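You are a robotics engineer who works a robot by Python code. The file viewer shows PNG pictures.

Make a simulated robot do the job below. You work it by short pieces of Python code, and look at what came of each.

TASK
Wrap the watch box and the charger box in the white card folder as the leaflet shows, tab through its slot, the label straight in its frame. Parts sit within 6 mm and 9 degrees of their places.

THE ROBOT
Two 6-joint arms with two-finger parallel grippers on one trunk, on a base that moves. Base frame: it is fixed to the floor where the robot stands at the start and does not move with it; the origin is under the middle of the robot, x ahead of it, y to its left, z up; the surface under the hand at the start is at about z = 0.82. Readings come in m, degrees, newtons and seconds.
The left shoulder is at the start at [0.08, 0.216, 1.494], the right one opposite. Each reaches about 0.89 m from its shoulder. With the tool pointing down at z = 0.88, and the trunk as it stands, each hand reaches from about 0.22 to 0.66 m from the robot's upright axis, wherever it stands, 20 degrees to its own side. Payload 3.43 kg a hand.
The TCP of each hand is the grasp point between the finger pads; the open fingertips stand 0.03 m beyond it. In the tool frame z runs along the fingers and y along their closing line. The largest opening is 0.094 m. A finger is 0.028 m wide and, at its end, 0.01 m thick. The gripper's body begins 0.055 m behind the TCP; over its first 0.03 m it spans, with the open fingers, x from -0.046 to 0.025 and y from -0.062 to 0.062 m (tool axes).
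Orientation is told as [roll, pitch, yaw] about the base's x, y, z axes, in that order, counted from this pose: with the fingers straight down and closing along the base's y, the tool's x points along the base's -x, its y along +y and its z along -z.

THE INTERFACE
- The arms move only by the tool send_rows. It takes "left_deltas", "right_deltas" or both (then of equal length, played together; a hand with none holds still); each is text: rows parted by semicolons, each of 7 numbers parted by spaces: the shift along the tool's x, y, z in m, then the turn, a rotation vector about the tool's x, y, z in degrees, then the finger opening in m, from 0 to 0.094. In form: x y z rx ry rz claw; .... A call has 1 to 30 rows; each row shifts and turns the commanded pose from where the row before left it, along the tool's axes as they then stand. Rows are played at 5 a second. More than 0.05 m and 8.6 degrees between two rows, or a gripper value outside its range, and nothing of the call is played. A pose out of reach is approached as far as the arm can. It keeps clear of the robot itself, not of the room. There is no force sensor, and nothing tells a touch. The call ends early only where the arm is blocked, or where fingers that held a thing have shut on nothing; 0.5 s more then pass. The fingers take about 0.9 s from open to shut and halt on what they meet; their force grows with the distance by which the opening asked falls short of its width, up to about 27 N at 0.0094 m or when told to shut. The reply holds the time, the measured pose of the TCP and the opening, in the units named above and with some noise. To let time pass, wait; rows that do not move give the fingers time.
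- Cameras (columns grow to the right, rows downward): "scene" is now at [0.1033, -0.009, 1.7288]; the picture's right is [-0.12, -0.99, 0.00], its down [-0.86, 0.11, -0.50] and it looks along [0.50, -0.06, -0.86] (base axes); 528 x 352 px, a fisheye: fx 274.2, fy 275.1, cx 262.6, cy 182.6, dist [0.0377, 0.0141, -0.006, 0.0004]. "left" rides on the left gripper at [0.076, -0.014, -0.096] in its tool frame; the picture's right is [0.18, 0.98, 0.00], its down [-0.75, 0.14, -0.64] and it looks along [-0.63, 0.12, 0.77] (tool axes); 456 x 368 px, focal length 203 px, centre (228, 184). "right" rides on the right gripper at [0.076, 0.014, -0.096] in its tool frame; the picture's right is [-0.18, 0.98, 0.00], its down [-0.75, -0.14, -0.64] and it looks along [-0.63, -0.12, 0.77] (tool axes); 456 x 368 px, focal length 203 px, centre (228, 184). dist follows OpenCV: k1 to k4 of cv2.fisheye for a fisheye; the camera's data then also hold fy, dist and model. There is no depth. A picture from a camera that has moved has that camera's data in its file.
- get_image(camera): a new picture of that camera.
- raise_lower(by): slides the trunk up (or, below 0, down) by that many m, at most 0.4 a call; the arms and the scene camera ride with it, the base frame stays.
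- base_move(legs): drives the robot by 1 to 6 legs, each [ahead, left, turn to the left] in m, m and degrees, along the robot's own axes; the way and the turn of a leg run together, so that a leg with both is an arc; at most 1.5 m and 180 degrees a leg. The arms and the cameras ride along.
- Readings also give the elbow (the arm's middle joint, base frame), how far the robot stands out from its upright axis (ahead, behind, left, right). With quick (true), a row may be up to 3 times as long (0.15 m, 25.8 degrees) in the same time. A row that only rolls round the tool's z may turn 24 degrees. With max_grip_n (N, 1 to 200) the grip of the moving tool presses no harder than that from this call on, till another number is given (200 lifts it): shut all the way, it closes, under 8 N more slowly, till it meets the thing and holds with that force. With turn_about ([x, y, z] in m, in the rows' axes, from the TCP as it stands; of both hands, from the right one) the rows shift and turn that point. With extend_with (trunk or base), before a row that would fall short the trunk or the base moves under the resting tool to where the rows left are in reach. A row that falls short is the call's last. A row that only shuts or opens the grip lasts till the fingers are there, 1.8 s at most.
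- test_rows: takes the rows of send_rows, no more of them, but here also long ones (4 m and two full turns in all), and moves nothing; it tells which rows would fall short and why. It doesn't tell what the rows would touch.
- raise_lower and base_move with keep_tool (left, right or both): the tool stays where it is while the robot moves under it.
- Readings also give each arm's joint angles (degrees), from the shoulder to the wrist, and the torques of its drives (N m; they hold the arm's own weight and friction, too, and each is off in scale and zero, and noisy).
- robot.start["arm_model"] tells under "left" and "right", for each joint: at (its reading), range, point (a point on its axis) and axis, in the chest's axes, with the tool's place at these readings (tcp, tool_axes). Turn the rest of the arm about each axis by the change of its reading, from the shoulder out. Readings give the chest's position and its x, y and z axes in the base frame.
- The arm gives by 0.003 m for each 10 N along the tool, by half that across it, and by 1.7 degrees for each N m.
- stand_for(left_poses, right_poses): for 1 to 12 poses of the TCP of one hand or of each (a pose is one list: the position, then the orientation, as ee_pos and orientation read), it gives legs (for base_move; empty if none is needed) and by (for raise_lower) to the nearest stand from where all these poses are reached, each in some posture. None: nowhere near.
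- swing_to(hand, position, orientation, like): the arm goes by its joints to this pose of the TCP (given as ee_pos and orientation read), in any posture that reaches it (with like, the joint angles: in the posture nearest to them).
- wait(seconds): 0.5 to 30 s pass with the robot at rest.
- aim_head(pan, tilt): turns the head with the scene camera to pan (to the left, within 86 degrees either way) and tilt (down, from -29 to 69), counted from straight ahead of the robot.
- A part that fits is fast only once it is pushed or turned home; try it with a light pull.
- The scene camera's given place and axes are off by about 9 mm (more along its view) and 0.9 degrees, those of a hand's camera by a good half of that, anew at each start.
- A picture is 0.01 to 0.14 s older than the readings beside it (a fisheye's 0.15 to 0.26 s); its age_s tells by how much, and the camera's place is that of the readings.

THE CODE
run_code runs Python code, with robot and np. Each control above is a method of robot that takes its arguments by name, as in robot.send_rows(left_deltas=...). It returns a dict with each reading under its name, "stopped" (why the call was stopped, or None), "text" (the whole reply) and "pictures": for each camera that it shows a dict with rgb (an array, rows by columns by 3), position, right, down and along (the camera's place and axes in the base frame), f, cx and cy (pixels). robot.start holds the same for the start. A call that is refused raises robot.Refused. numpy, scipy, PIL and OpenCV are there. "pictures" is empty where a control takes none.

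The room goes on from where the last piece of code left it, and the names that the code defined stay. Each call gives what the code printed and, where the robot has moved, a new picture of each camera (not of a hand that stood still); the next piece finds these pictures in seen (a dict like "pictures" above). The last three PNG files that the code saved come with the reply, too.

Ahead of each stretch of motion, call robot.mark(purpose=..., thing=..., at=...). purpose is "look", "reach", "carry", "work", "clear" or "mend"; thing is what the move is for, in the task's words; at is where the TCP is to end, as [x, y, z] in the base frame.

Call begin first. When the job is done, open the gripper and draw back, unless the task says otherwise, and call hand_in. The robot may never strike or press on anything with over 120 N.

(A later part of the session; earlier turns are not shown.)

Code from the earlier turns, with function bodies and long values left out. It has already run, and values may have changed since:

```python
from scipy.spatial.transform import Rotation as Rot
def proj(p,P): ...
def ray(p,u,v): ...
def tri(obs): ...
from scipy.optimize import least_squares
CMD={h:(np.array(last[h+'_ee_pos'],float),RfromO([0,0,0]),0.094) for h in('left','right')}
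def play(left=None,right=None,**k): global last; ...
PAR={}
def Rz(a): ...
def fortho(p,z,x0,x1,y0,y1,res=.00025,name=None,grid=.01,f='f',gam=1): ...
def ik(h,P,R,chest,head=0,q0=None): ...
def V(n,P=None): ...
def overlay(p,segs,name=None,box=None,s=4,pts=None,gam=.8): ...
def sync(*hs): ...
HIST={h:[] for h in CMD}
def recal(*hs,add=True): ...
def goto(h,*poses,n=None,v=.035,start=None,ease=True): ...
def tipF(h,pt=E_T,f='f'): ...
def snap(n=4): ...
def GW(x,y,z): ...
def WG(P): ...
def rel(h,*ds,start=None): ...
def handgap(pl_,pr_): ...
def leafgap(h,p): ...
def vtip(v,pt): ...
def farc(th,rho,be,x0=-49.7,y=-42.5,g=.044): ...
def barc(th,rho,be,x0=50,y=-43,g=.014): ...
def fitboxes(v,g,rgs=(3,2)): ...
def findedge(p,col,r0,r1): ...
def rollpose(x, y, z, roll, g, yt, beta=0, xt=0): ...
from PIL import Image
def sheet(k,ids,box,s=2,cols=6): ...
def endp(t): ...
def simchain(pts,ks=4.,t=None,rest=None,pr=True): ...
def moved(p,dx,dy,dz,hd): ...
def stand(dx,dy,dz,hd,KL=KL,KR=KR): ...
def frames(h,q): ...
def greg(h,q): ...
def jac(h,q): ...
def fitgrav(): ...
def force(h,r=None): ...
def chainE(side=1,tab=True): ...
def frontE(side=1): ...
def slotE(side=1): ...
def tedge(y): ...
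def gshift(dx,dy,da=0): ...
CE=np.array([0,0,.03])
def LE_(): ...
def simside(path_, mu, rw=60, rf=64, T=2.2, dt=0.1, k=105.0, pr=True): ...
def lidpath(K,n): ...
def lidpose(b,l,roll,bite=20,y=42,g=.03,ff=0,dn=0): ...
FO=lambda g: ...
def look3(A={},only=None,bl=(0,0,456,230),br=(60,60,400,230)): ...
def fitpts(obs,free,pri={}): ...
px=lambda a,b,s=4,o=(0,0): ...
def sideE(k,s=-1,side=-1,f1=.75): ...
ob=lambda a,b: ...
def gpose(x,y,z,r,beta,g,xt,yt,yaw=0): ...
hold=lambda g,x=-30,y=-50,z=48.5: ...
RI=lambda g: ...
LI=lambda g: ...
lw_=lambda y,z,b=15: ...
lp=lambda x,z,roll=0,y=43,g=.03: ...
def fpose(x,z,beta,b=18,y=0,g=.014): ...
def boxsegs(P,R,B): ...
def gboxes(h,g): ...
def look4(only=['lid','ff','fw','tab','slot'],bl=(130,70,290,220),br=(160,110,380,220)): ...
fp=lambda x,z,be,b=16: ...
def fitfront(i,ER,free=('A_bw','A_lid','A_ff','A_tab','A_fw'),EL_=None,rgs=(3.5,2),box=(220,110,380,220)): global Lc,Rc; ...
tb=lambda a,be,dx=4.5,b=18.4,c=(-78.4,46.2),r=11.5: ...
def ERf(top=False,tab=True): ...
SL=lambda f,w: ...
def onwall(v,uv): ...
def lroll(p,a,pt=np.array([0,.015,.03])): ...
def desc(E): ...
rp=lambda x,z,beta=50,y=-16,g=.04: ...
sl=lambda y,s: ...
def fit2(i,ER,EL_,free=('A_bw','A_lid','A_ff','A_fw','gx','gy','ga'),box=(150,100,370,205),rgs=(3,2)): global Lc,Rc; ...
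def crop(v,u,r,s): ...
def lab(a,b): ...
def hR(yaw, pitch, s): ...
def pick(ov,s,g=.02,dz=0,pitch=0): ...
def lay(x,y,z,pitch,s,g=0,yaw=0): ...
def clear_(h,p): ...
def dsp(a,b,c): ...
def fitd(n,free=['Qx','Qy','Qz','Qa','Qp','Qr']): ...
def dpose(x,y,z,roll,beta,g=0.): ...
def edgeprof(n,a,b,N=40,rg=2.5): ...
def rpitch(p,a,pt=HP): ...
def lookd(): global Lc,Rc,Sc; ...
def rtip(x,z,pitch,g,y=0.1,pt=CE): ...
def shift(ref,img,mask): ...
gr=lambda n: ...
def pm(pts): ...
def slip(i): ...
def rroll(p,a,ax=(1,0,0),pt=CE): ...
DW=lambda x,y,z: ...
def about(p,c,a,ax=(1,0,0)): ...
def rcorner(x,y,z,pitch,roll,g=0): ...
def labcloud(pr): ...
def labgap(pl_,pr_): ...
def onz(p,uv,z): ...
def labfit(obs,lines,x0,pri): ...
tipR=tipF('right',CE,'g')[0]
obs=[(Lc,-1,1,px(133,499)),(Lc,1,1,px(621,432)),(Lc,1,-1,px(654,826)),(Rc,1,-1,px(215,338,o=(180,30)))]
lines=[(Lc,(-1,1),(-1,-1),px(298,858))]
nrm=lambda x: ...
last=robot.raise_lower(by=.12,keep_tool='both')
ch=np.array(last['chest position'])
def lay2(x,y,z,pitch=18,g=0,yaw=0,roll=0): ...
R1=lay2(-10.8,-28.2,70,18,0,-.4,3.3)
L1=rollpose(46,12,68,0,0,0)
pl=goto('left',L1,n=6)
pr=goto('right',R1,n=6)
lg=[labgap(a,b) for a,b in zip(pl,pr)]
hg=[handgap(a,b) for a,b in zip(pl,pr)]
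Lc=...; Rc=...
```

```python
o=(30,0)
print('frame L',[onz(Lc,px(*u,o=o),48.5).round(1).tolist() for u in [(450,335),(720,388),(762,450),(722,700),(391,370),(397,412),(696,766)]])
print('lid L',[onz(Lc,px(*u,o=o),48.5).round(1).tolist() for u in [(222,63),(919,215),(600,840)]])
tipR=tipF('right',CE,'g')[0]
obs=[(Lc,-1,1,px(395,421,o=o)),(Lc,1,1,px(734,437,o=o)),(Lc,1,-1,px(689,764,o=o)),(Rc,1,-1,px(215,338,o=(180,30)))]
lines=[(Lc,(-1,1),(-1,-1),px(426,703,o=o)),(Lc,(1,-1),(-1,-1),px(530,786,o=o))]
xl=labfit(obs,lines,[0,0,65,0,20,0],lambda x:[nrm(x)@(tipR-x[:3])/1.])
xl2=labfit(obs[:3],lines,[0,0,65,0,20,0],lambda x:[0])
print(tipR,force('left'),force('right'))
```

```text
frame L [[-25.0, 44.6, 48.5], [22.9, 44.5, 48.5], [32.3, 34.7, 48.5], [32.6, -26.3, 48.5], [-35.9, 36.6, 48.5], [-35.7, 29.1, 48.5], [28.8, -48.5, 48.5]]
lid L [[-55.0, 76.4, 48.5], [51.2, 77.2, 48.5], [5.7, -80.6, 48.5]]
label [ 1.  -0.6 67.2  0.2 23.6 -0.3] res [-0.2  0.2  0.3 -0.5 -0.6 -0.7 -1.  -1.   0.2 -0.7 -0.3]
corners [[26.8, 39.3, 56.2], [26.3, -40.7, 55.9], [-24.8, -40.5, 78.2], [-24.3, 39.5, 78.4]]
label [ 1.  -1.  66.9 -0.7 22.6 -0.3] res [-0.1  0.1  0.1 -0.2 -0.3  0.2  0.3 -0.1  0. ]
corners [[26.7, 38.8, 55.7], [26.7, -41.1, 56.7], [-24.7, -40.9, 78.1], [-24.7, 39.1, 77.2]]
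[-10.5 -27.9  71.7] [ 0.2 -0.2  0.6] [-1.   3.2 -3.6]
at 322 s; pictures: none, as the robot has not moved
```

```python
pr=rel('right',(-.2,-.3,-2.5),(-.2,-.3,-2.5),(0,0,-2),(.2,0,-.8),(.4,0,-.7),(.6,0,-.6),(.6,0,-.4),(.5,0,0),(.4,0,0))
pl=[rollpose(x,11,z,0,0,0) for x,z in[(42,68.5),(34,66),(27,63),(23,59),(21.5,55),(21,52),(21,49.5),(21,47),(21,45)]]
print([handgap(a,b) for a,b in zip(pl,pr)])
robot.mark(purpose='carry',thing='label',at=[float(v) for v in pr[-1][0]])
play(pl,pr)
print(tipF('right',CE,'g'),tipF('left',CE,'g'),force('left'),force('right'))
Lc,Rc,Sc=snap()
overlay(Lc,[],'a.png',box=(60,0,320,240),s=4);overlay(Rc,[],'b.png',box=(180,30,420,240),s=4)
```

```text
[39, 33, 27, 22, 19, 18, 17, 16, 15]
left [0.4859 0.1143 0.9002] [  0.4  -0.6 -81.4] gap 0.0 | err mm [-0.1  0.5  4.8] deg [-0.53 -0.49 -0.17]
   q [ -22.7   23.     0.    86.2    0.3 -108.6  -58.3] tq [-0.08  9.92  0.3   3.67  0.14  0.49 -0.05]
right [0.4333 0.0664 0.8913] [-71.8  -3.   96.9] gap 0.0 | err mm [-1.6  0.  -0.7] deg [-0.    0.06 -0.04]
   q [-38.8 -14.2   0.  104.  -57.1 -35.1 -24.6] tq [ 0.35  5.68 -0.98  7.71 -0.26  0.73  0.03]
t 324.6 stopped None chest [-0.0467  0.0904  1.3536]
(array([-10.8, -28.5,  62. ]), array([ -8.2, -28.5,  62.2])) (array([21. , 10.7, 49.6]), array([21., 11., 45.])) [  1.   -1.9 -11.9] [ 0.6  3.5 -5.2]
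views 126
at 325 s; pictures: scene, right, left, a.png, b.png
```

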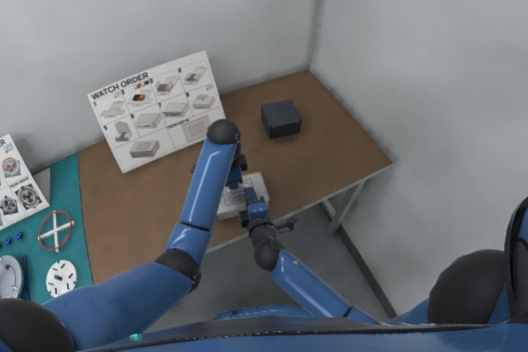

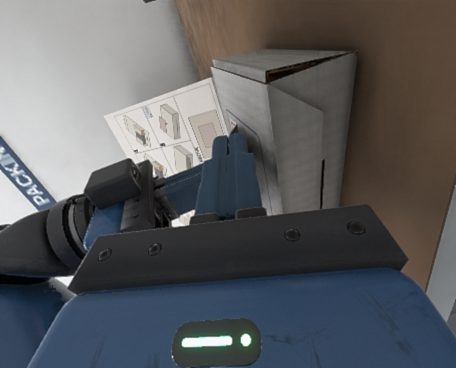

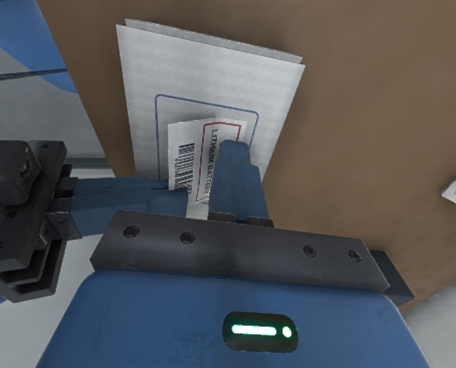

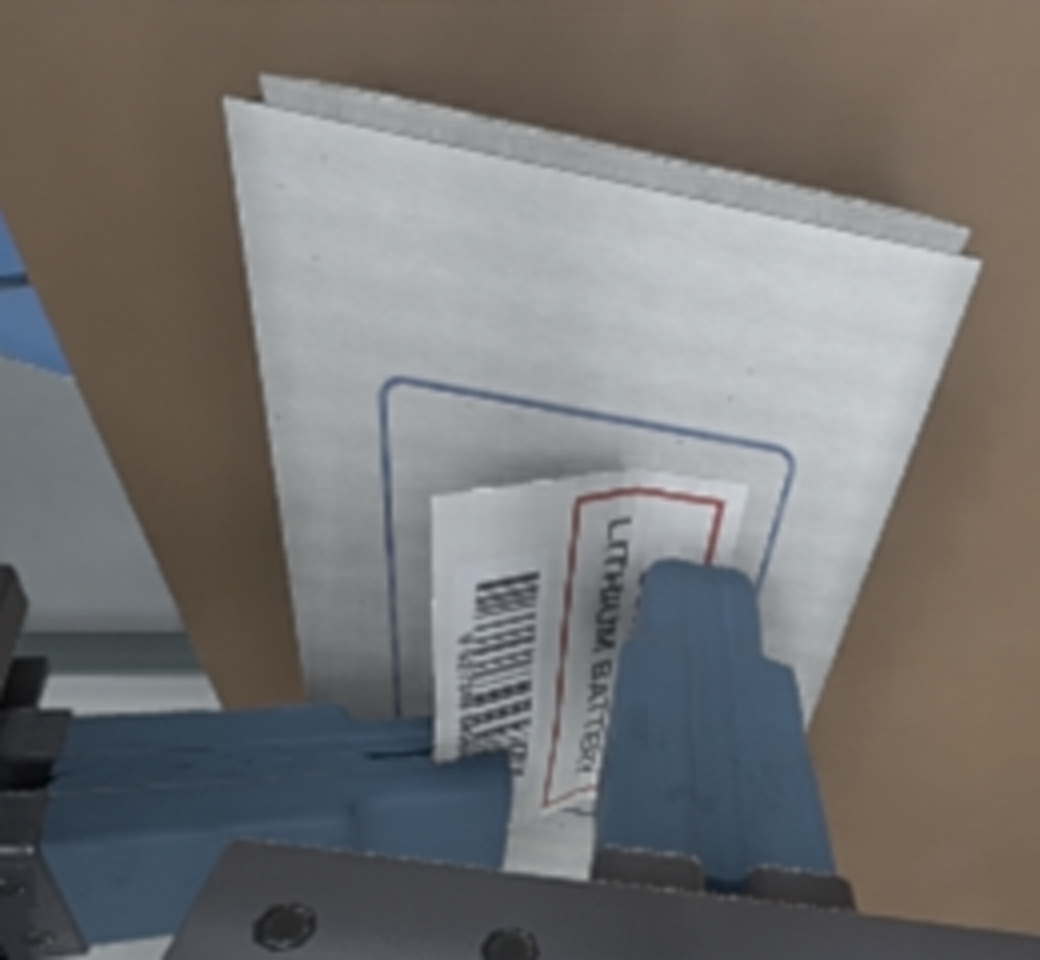

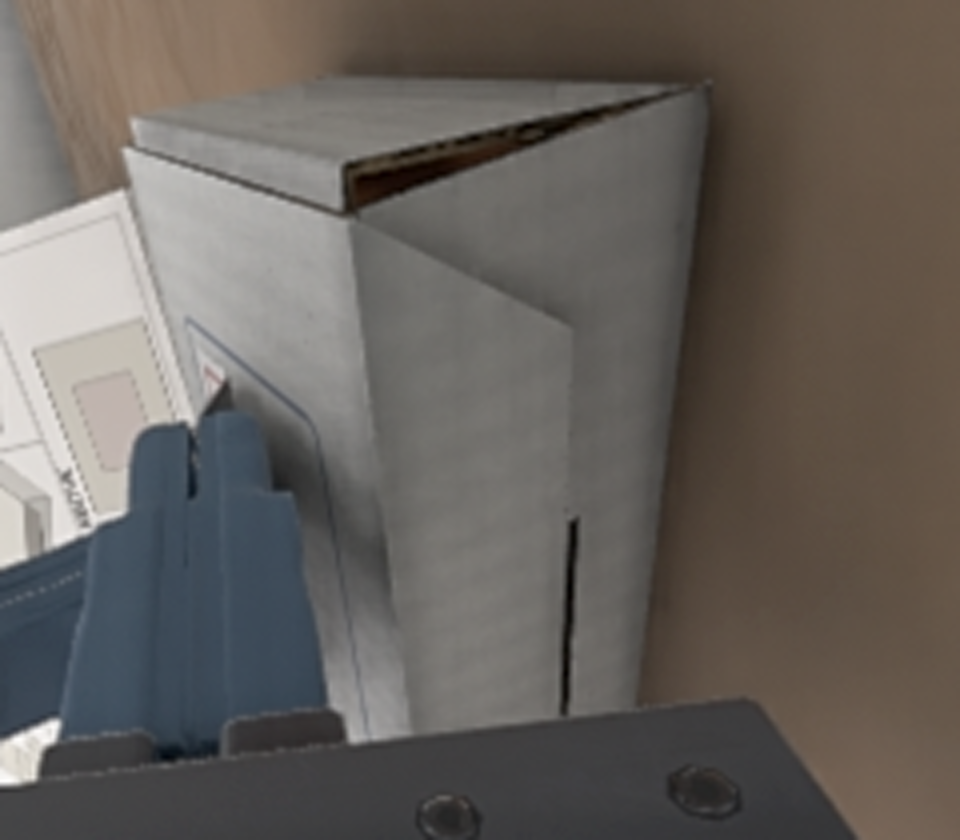

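```python
o=(60,0)
print('frame L',[onz(Lc,px(*u,o=o),48.8).round(1).tolist() for u in [(450,388),(740,441),(785,500),(768,570),(384,430),(398,700),(570,811)]])
print('label',[onz(Lc,px(*u,o=o),49).round(1).tolist() for u in [(747,485),(643,468)]])
print('lid L',[onz(Lc,px(*u,o=o),48.8).round(1).tolist() for u in [(222,96),(982,262)]])
fortho(Lc,.0488,-.06,.06,-.085,.085,.00018,'a.png',.01,'g');None
```

```text
frame L [[-24.1, 46.2, 48.8], [22.9, 46.4, 48.8], [33.0, 37.9, 48.8], [33.6, 24.2, 48.8], [-34.6, 37.6, 48.8], [-34.0, -18.6, 48.8], [4.4, -44.9, 48.8]]
label [[25.8, 39.4, 49.0], [7.9, 39.1, 49.0]]
lid L [[-53.3, 77.6, 48.8], [51.2, 78.1, 48.8]]
at 325 s; pictures: a.png
```

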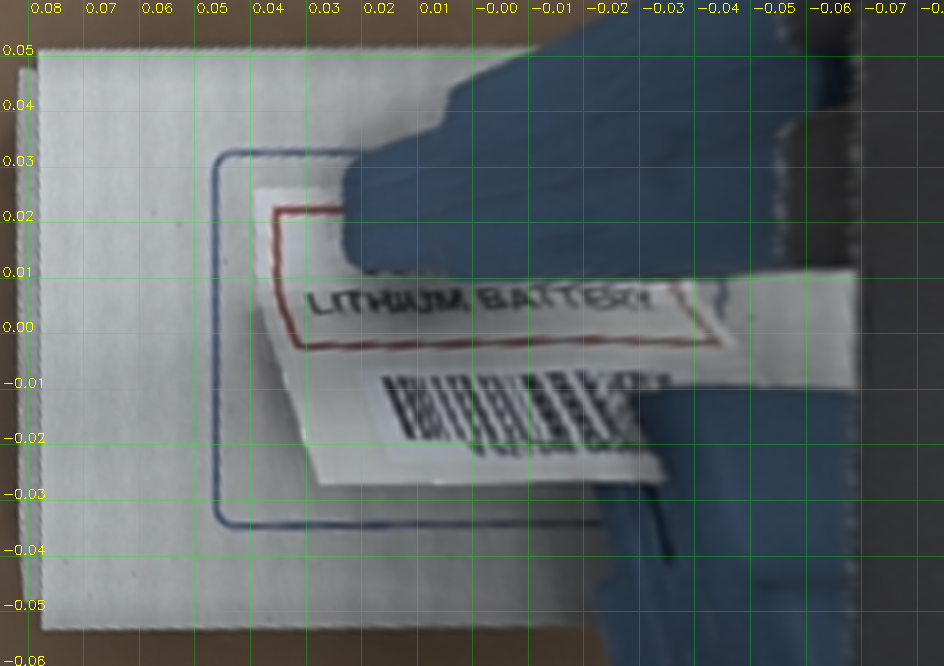

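```python
o=(180,30)
R124_,R125_,R126_=V('R124'),V('R125'),V('R126')
for nm,us in dict(flapcorner=[(543,149),(413,130),(342,164)],lidcorner=[(543,200),(416,187),(351,217)],base=[(857,103),(776,53),(713,83)]).items():
    X,r=tri([(v,*px(*u,o=o)) for v,u in zip((R124_,R125_,R126_),us)]);print(nm,WG(X).round(1),[q.tolist() for q in r])
print([onz(R124_,px(*u,o=o),z).round(1).tolist() for u,z in[((543,149),46.5),((256,96),46.5),((543,200),48.5),((244,120),48.5)]])
overlay(Rc,[],'b.png',box=(250,40,370,110),s=9)
overlay(R124_,[],'a.png',box=(290,35,410,105),s=9);None
```

```text
flapcorner [-49.8 -82.4  46.7] [[-1.0, 1.4], [1.9, -1.3], [-1.1, -0.4]]
lidcorner [-51.4 -77.2  47.4] [[-1.0, 1.1], [2.5, -1.5], [-1.6, 0.1]]
base [-50.5 -77.2   0.7] [[-1.3, 0.8], [3.0, -1.2], [-1.6, 0.2]]
[[-50.0, -83.0, 46.5], [48.1, -80.8, 46.5], [-53.6, -78.4, 48.5], [52.0, -76.4, 48.5]]
at 325 s; pictures: b.png, a.png
```

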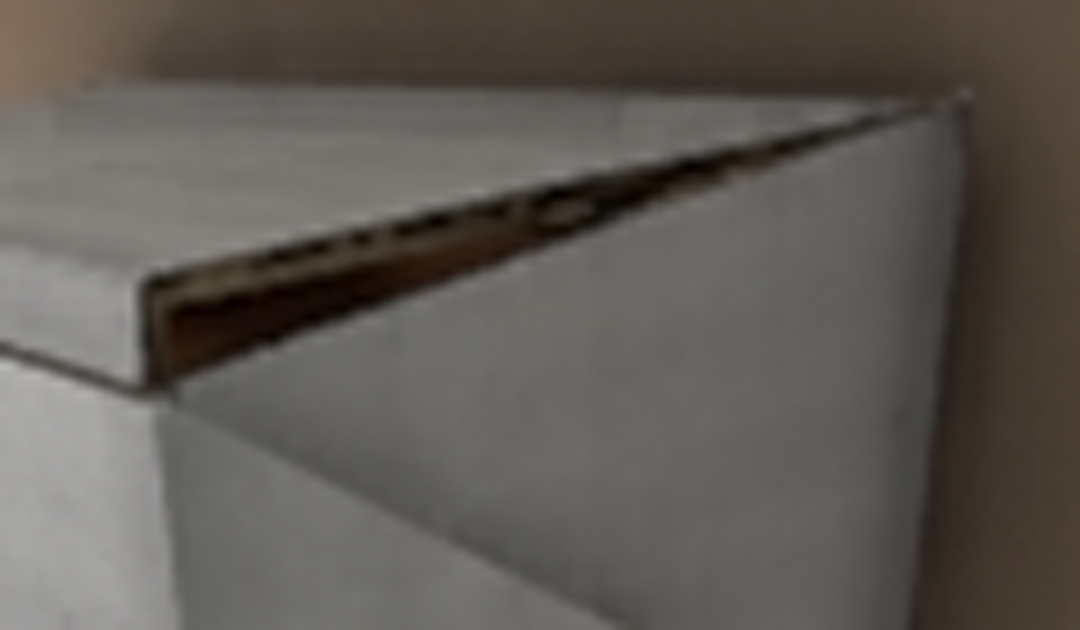

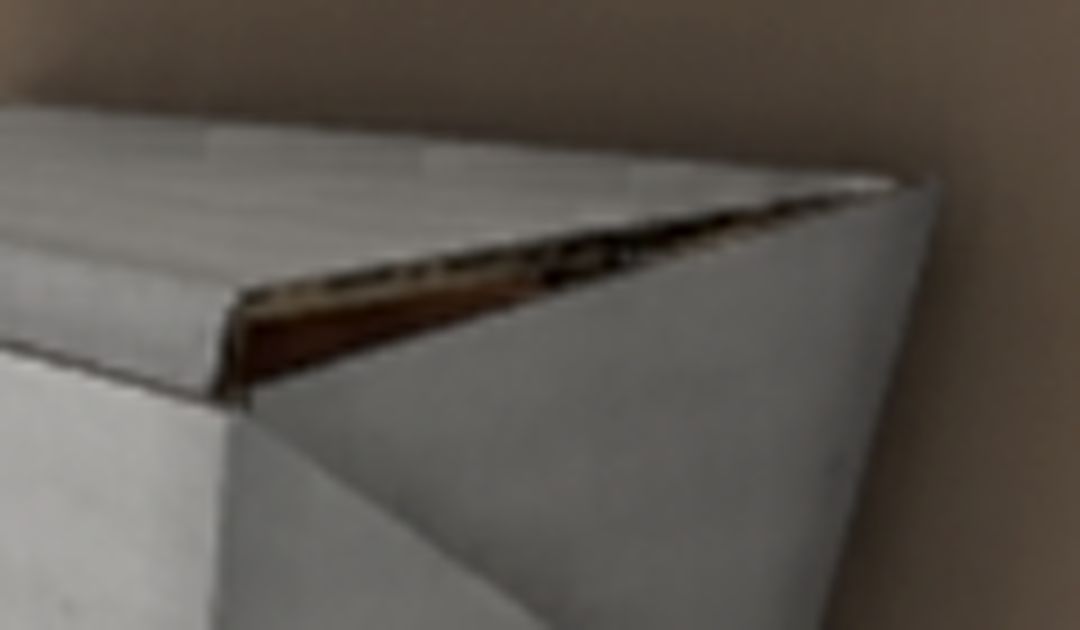

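```python
ims=[]
for n in ['L83','L84','L85','L86','L87','L124','L125','L126']:
    try:
        im=fortho(V(n),.0475,-.06,.06,.065,.095,.00015,None,.005,'g');ims.append(np.array(im));print(n,WG(V(n)['position']).round())
    except Exception as e: print(n,e)
Image.fromarray(np.hstack(ims)).save('a.png')
ims=[]
for n in ['R82','R83','R84','R85','R86','R87']:
    ims.append(overlay(V(n),[],None,s=1));print(n,WG(V(n)['position']).round())
Image.fromarray(np.vstack([np.hstack(ims[:3]),np.hstack(ims[3:])])).save('b.png')
```

```text
L83 [ 38.  66. 162.]
L84 [ 38.  66. 164.]
L85 [ 38.  66. 164.]
L86 [ 44.  65. 163.]
L87 [ -1.  81. 196.]
L124 [  5.  85. 193.]
L125 [ 27.  91. 204.]
L126 [  1.  93. 183.]
R82 [-213.   -6.   45.]
R83 [-209.   -4.   42.]
R84 [-208.   -4.   42.]
R85 [-214.   -3.   43.]
R86 [-219.   -5.   43.]
R87 [ -74. -297.  124.]
at 325 s; pictures: a.png, b.png
```

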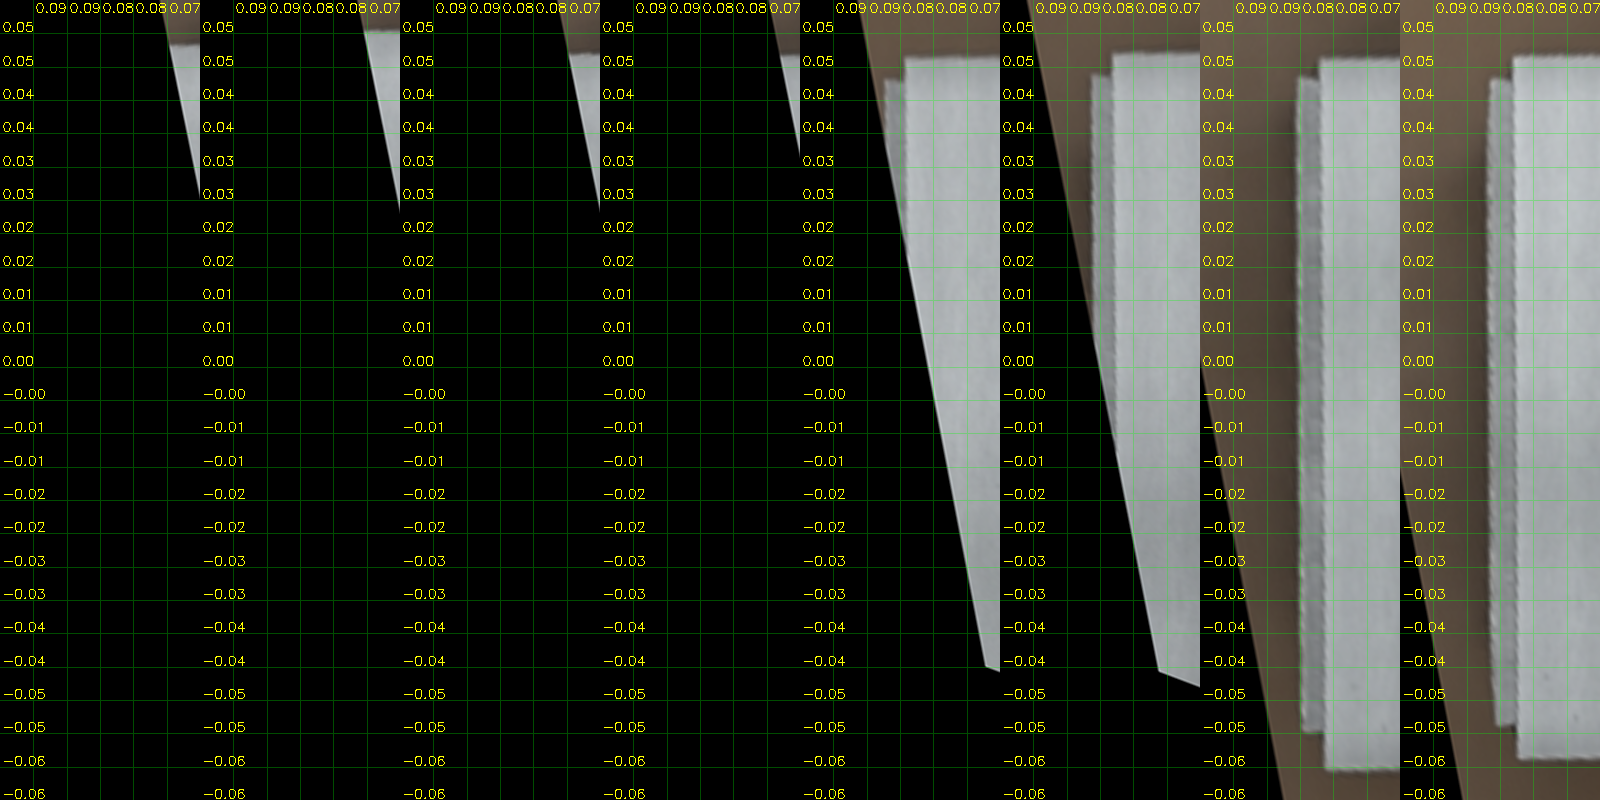

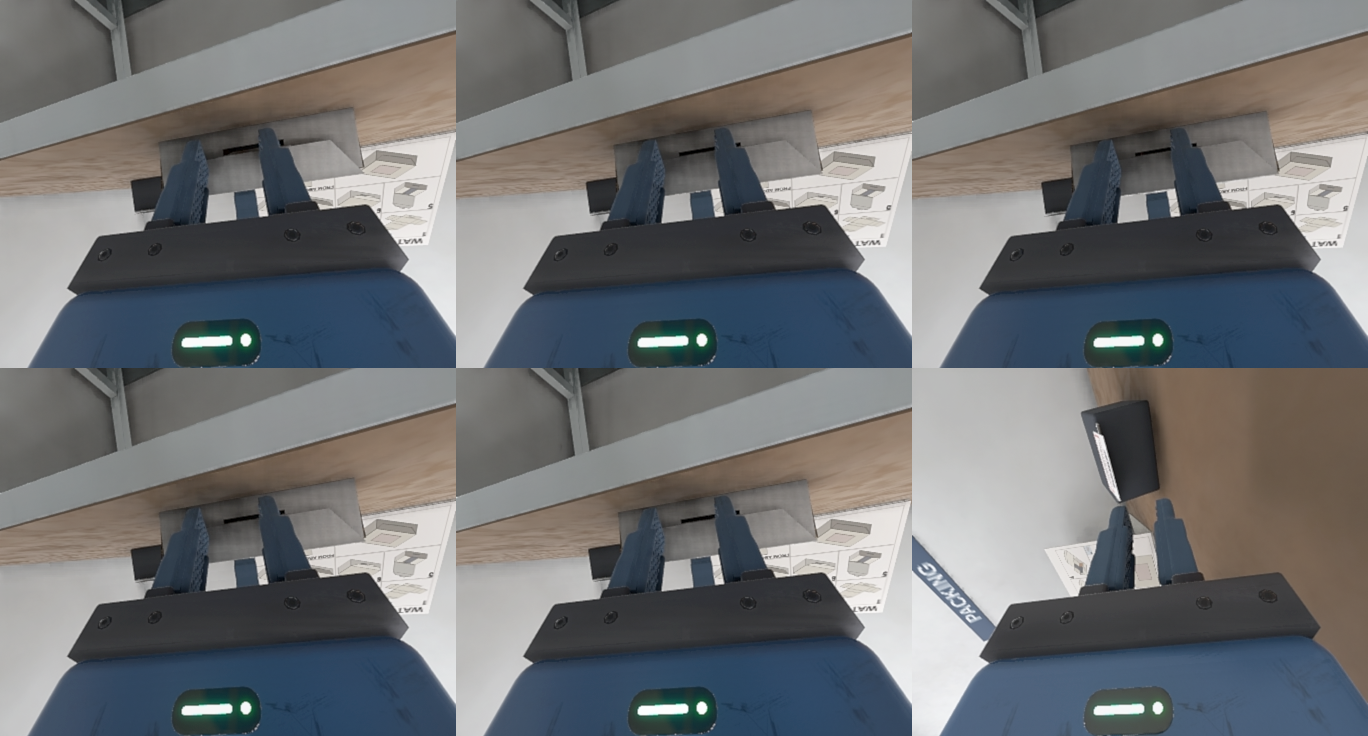

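```python
pr=rel('right',(.5,0,.8,.006),(.5,0,.8,.006),(0,0,.4,.006),(-2,0,.6,.006),(-5,0,1,.006),(-7,0,1.4,.006),(-7,0,1.4,.006),(-5,0,1,.006))
robot.mark(purpose='clear',thing='label',at=[float(v) for v in pr[-1][0]])
play(None,pr)
print(tipF('right',CE,'g'),tipF('left',CE,'g'),force('left'),force('right'))
Lc,Rc,Sc=snap()
overlay(Lc,[],'a.png',box=(60,0,320,240),s=4);overlay(Rc,[],'b.png',box=(180,30,420,240),s=4)
```

```text
right [0.4105 0.0608 0.8982] [-72.   -3.   96.9] gap 0.0059 | err mm [ 0.3 -1.8 -1.2] deg [ 0.02 -0.13 -0.05]
   q [-41.5 -17.7   0.  107.8 -59.2 -37.5 -22.3] tq [-0.05  4.85 -0.78  8.21 -0.45  0.56 -0.13]
t 327.1 stopped None chest [-0.0463  0.0902  1.3535]
(array([-34.4, -29.8,  68.4]), array([-33.2, -28.5,  69.6])) (array([21.1, 10.9, 49.3]), array([21., 11., 45.])) [  1.1  -1.5 -11.2] [-2.3  2.2 -3.5]
views 127
at 327 s; pictures: scene, right, a.png, b.png
```

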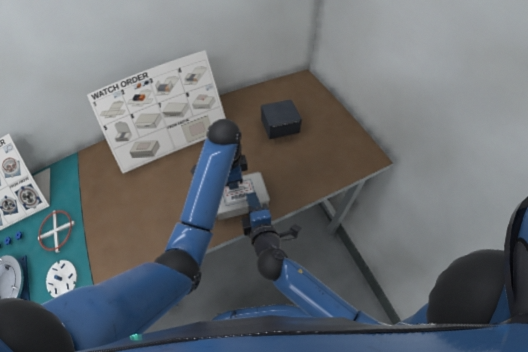

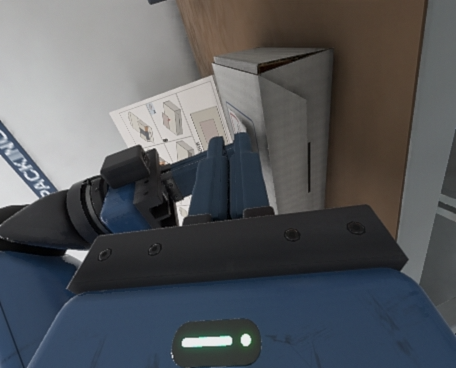

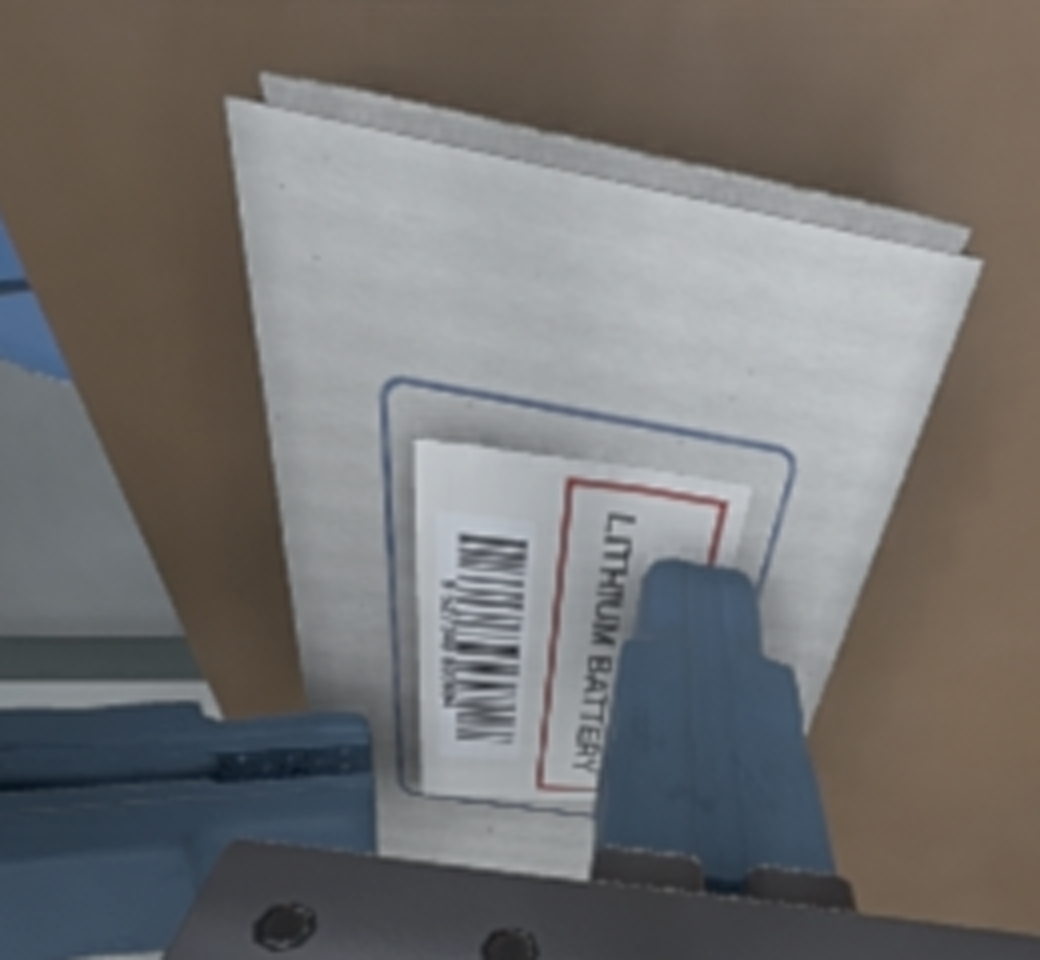

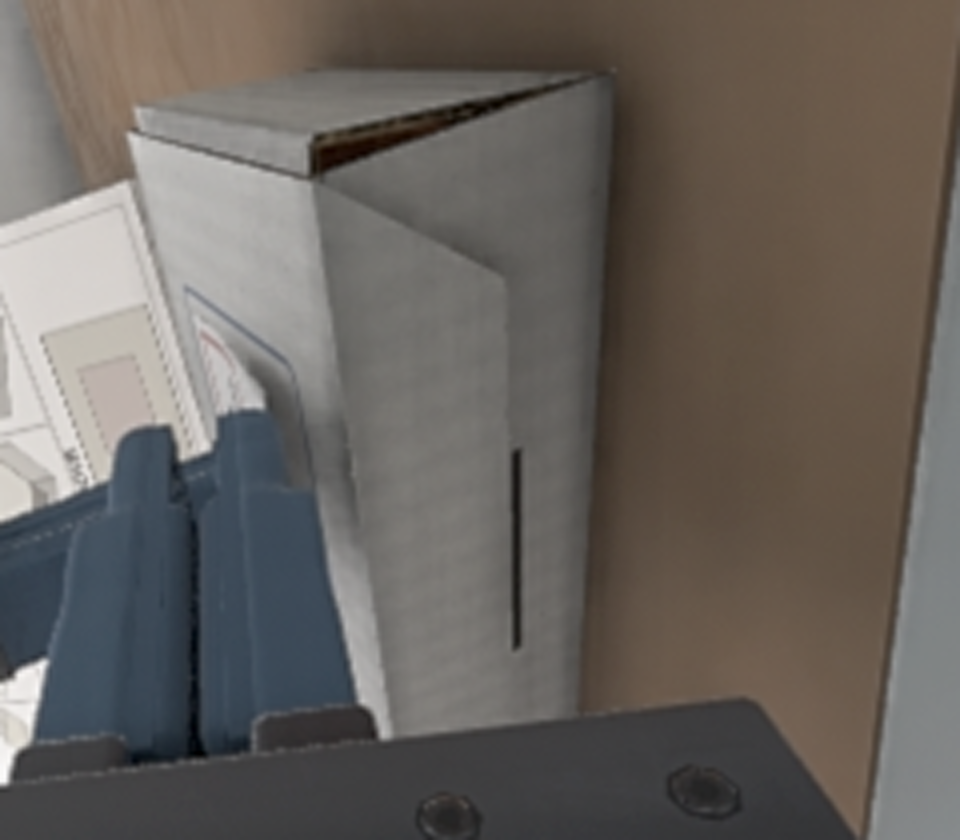

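```python
def dabs(pts,start,zl=55,zp=44):
    out=[];x0,y0,g0=start
    for x,y,g in pts:
        f=lambda t,z,gg:rollpose(x0+(x-x0)*t,y0+(y-y0)*t,z,0,gg,0)
        out+=[f(0,51,g0),f(.25,zl,g),f(.85,zl,g)]
        if g!=g0: out+=[f(1,zl-1,g)]
        out+=[f(1,50.5,g),f(1,zp,g),f(1,zp,g)];x0,y0,g0=x,y,g
    return out
pl=dabs([(-1.8,24,0),(-1.8,-.6,0),(-1.8,-25,0)],(21,11,0))
pr=goto('right',lay2(-85,-55,88,18,.006,0,0),n=6)
pr2=pr+[pr[-1]]*(len(pl)-len(pr));print(len(pl),min(handgap(a,b) for a,b in zip(pl,pr2)),ik('right',*pr[-1][:2],ch,-.4))
robot.mark(purpose='work',thing='label',at=[float(v) for v in pl[-1][0]])
play(pl,pr)
print(tipF('right',CE,'g'),tipF('left',CE,'g'),force('left'),force('right'))
Lc,Rc,Sc=snap()
overlay(Lc,[],'a.png',box=(80,0,340,240),s=4);overlay(Rc,[],'b.png',box=(180,30,420,240),s=4)
```

```text
18 37 (array([-42.8, -27.4,   0. , 117.8, -59.1, -37.8, -25.5]), 0.0)
left [0.4705 0.0751 0.8996] [  0.5  -0.3 -81.3] gap 0.0 | err mm [1.6 0.4 5.2] deg [-0.22 -0.54 -0.07]
   q [ -27.8   23.2    0.    85.7   -0.1 -108.3  -53.3] tq [-0.56 10.1   0.23  3.39  0.33 -0.05 -0.08]
right [0.3605 0.0274 0.9171] [-72.1  -0.3  99. ] gap 0.0059 | err mm [-2.6 -0.7 -0.6] deg [ 0.31 -0.05  0.23]
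   q [-42.1 -27.7   0.  117.7 -59.2 -36.8 -25.2] tq [ 0.49  1.8  -1.02  7.59 -0.65  0.69 -0.04]
t 330.7 stopped None chest [-0.0466  0.0907  1.3538]
(array([-87.1, -55.6,  87.2]), array([-85., -55.,  88.])) (array([ -0.8, -24.7,  48.9]), array([ -1.8, -25. ,  44. ])) [ -1.4  -1.3 -10.8] [ 0.   2.3 -4.1]
views 128
at 331 s; pictures: scene, right, left, a.png, b.png
```

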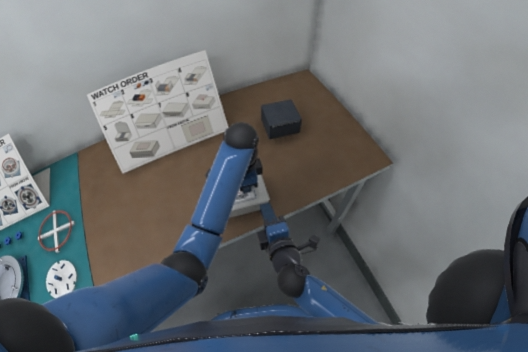

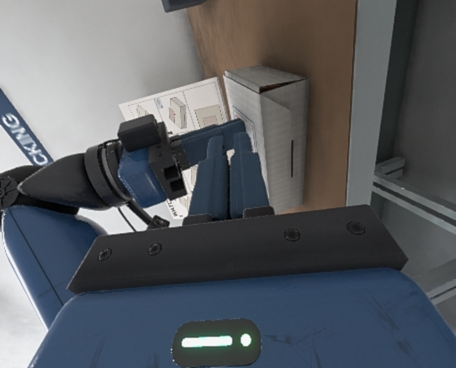

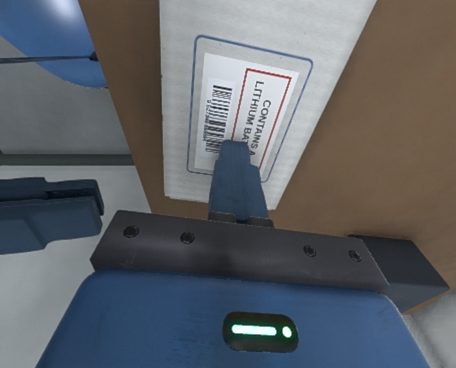

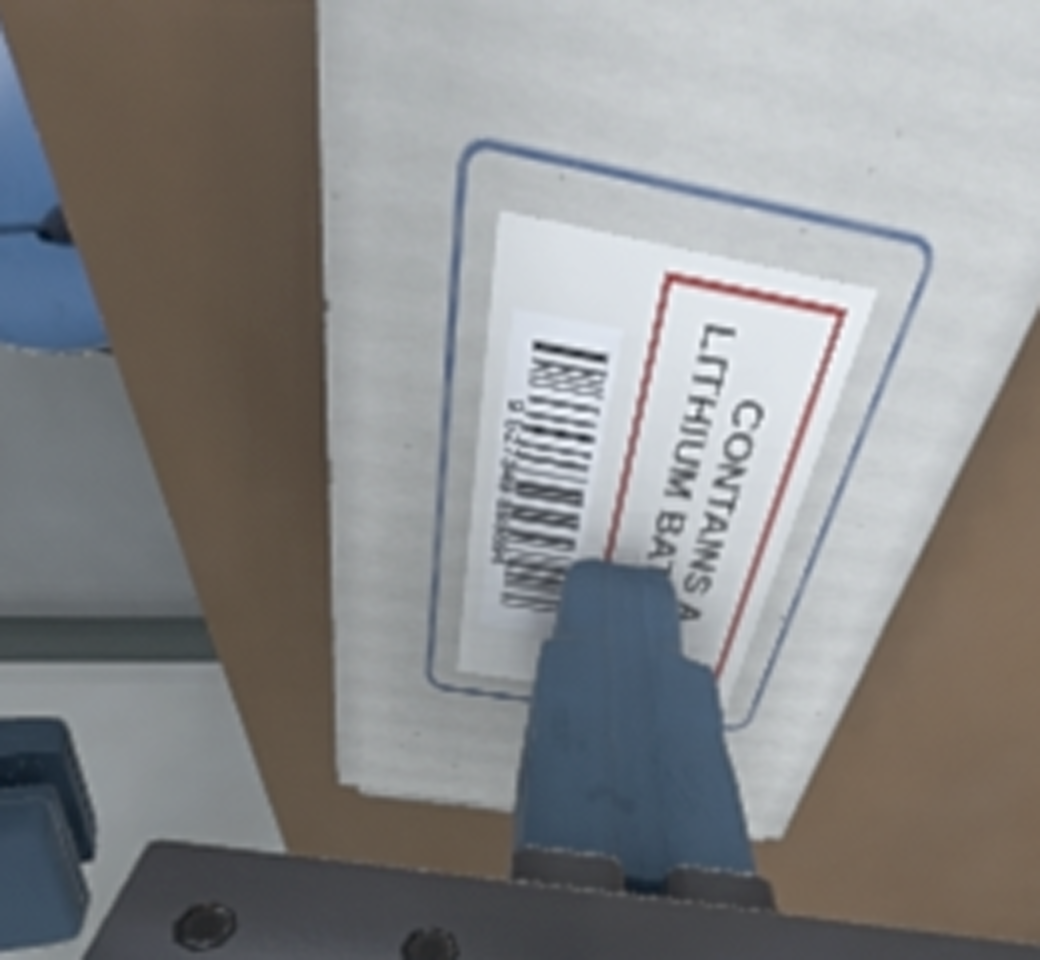

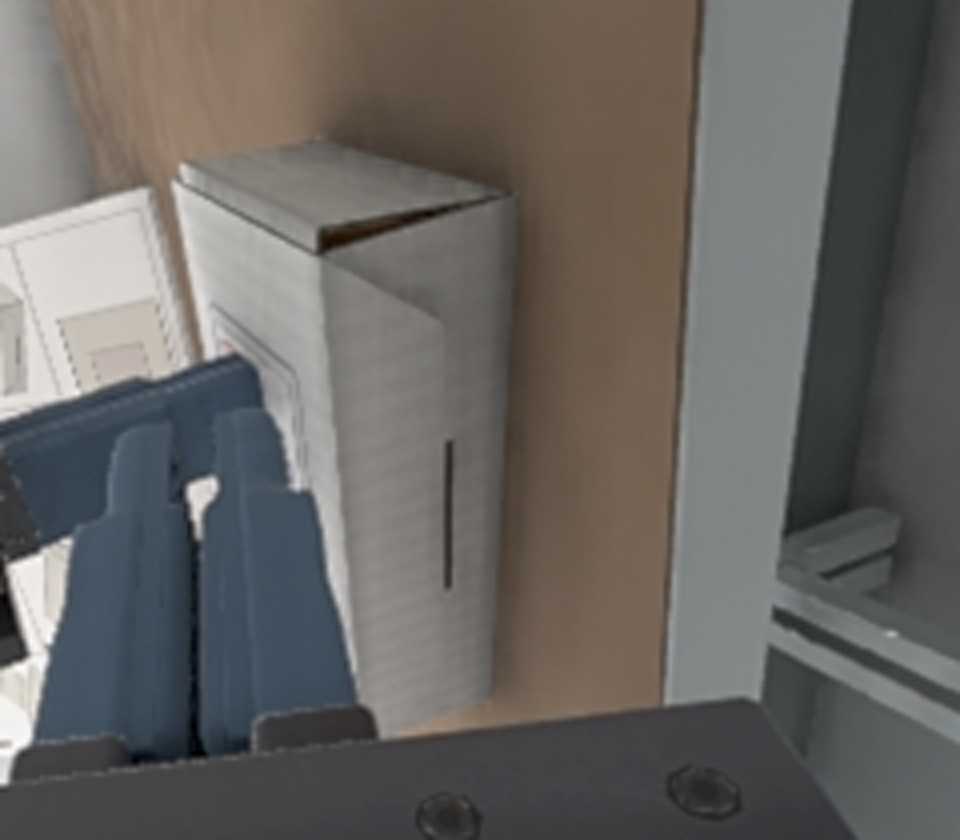

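```python
pl=dabs([(-2.4,-26,.028),(-2.4,-.6,.028),(-2.4,25,.028)],(-1.8,-25,0),zp=43)
pl.insert(3,pl[3])
print(len(pl),min(handgap(a,CMD['right']) for a in pl))
robot.mark(purpose='work',thing='label',at=[float(v) for v in pl[-1][0]])
play(pl,None)
print(tipF('left',CE,'g'),force('left'))
Lc,Rc,Sc=snap()
overlay(Lc,[],'a.png',box=(100,10,360,250),s=4);overlay(Rc,[],'b.png',box=(200,50,340,220),s=6)
```

```text
20 36
left [0.4583 0.1225 0.8989] [  0.5  -0.2 -81.3] gap 0.0276 | err mm [-2.4 -1.6  5.5] deg [-0.12 -0.52 -0.07]
   q [ -23.1   18.6    0.    92.6   -0.1 -110.7  -57.9] tq [ 0.69  5.74  0.25  2.04 -0.13 -0.06 -0.04]
t 334.8 stopped None chest [-0.048   0.0908  1.3557]
(array([-4.7, 24.1, 49.3]), array([-2.4, 25. , 43. ])) [ -0.3   0.4 -16.1]
views 129
at 335 s; pictures: scene, left, a.png, b.png
```

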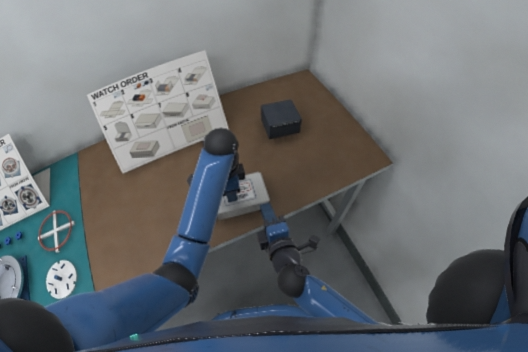

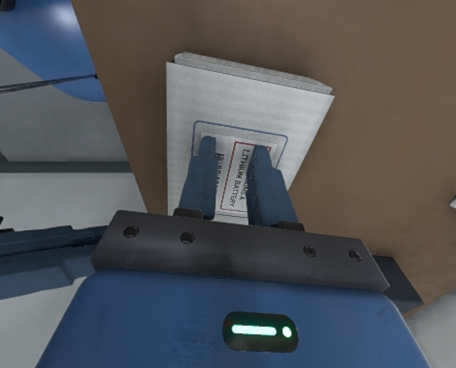

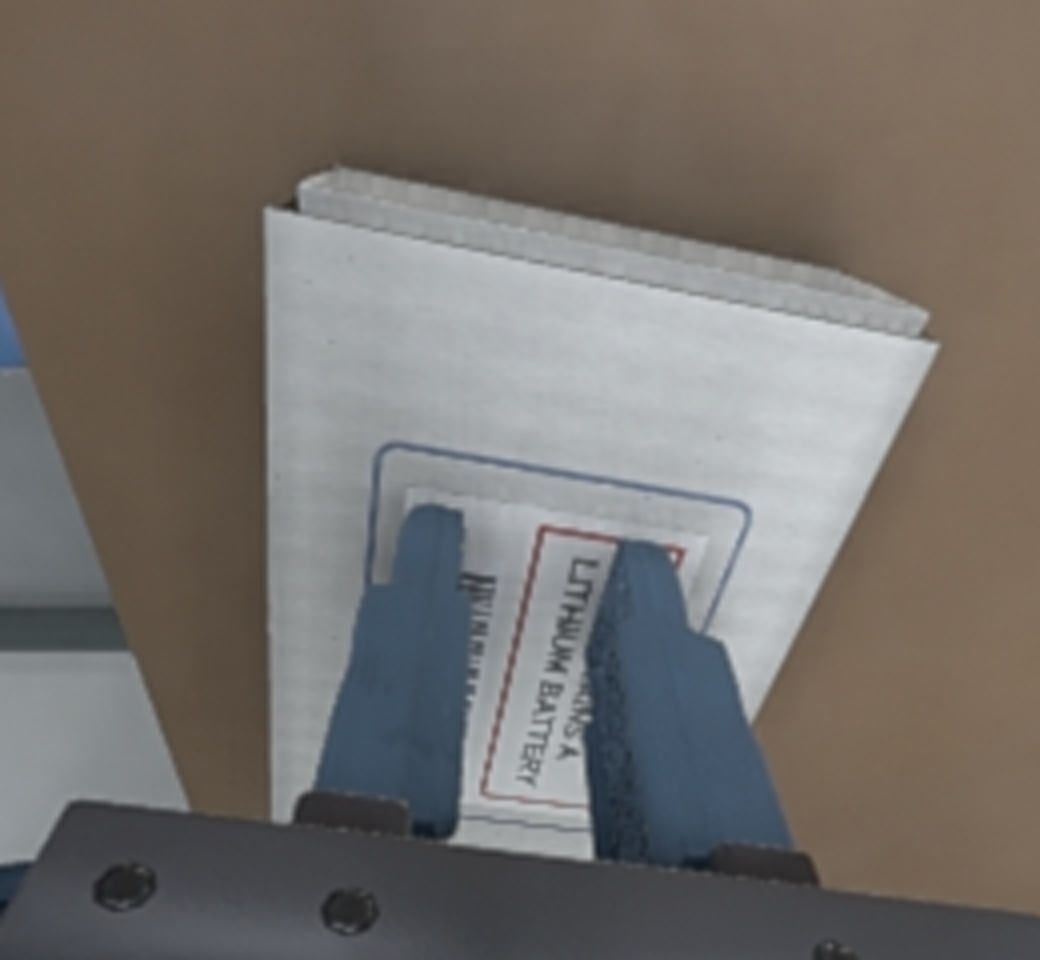

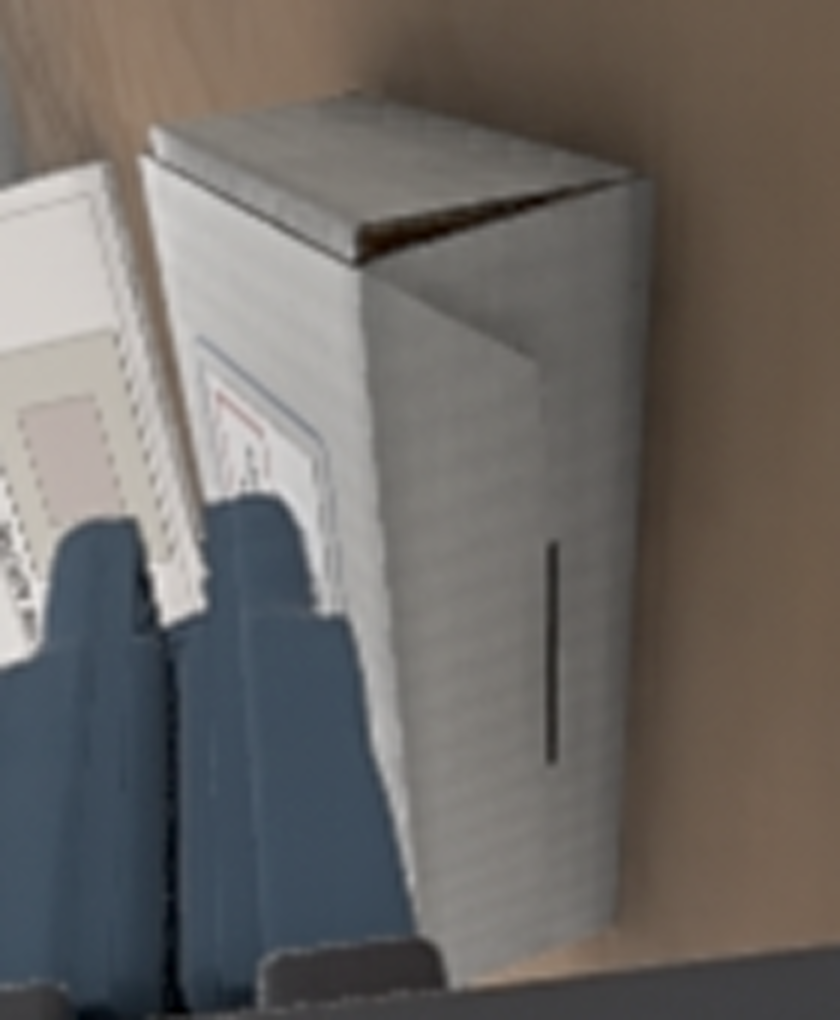

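```python
o=(100,10)
print('left: lid',[onz(Lc,px(*u,o=o),48.8).round(1).tolist() for u in [(263,205),(941,346)]],'top',[onz(Lc,px(*u,o=o),46.5).round(1).tolist() for u in [(297,186),(929,316)]],'base',[onz(Lc,px(*u,o=o),1).round(1).tolist() for u in [(335,166),(841,271)]])
o=(200,50)
print('right: lid',[onz(Rc,px(*u,s=6,o=o),48.8).round(1).tolist() for u in [(361,268),(140,155)]],'top',[onz(Rc,px(*u,s=6,o=o),47).round(1).tolist() for u in [(357,223),(151,127)]],'base',[onz(Rc,px(*u,s=6,o=o),1).round(1).tolist() for u in [(632,174),(355,93),(656,174)]])
o=(80,0);L128_=V('L128')
print('right from L128',[onz(L128_,px(*u,o=o),z).round(1).tolist() for u,z in [((338,783),48.8),((781,838),48.8),((360,792),47),((505,809),47)]])
overlay(L128_,[],'a.png',box=(155,180,285,220),s=8);print(WG(L128_['position']))
overlay(Rc,[],'b.png',box=(245,65,320,110),s=14);None
```

```text
left: lid [[-53.7, 79.0, 48.8], [51.6, 79.0, 48.8]] top [[-49.5, 81.9, 46.5], [48.7, 82.4, 46.5]] base [[-50.9, 78.5, 1.0], [51.0, 79.3, 1.0]]
right: lid [[-55.4, -79.8, 48.8], [55.2, -76.1, 48.8]] top [[-51.0, -84.2, 47.0], [49.2, -81.7, 47.0]] base [[-44.4, -77.4, 1.0], [55.1, -76.1, 1.0], [-50.1, -78.4, 1.0]]
right from L128 [[-51.8, -75.5, 48.8], [52.3, -75.5, 48.8], [-47.4, -79.3, 47.0], [-14.0, -79.0, 47.0]]
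[-20.7704  57.8109 181.8939]
at 335 s; pictures: a.png, b.png
```

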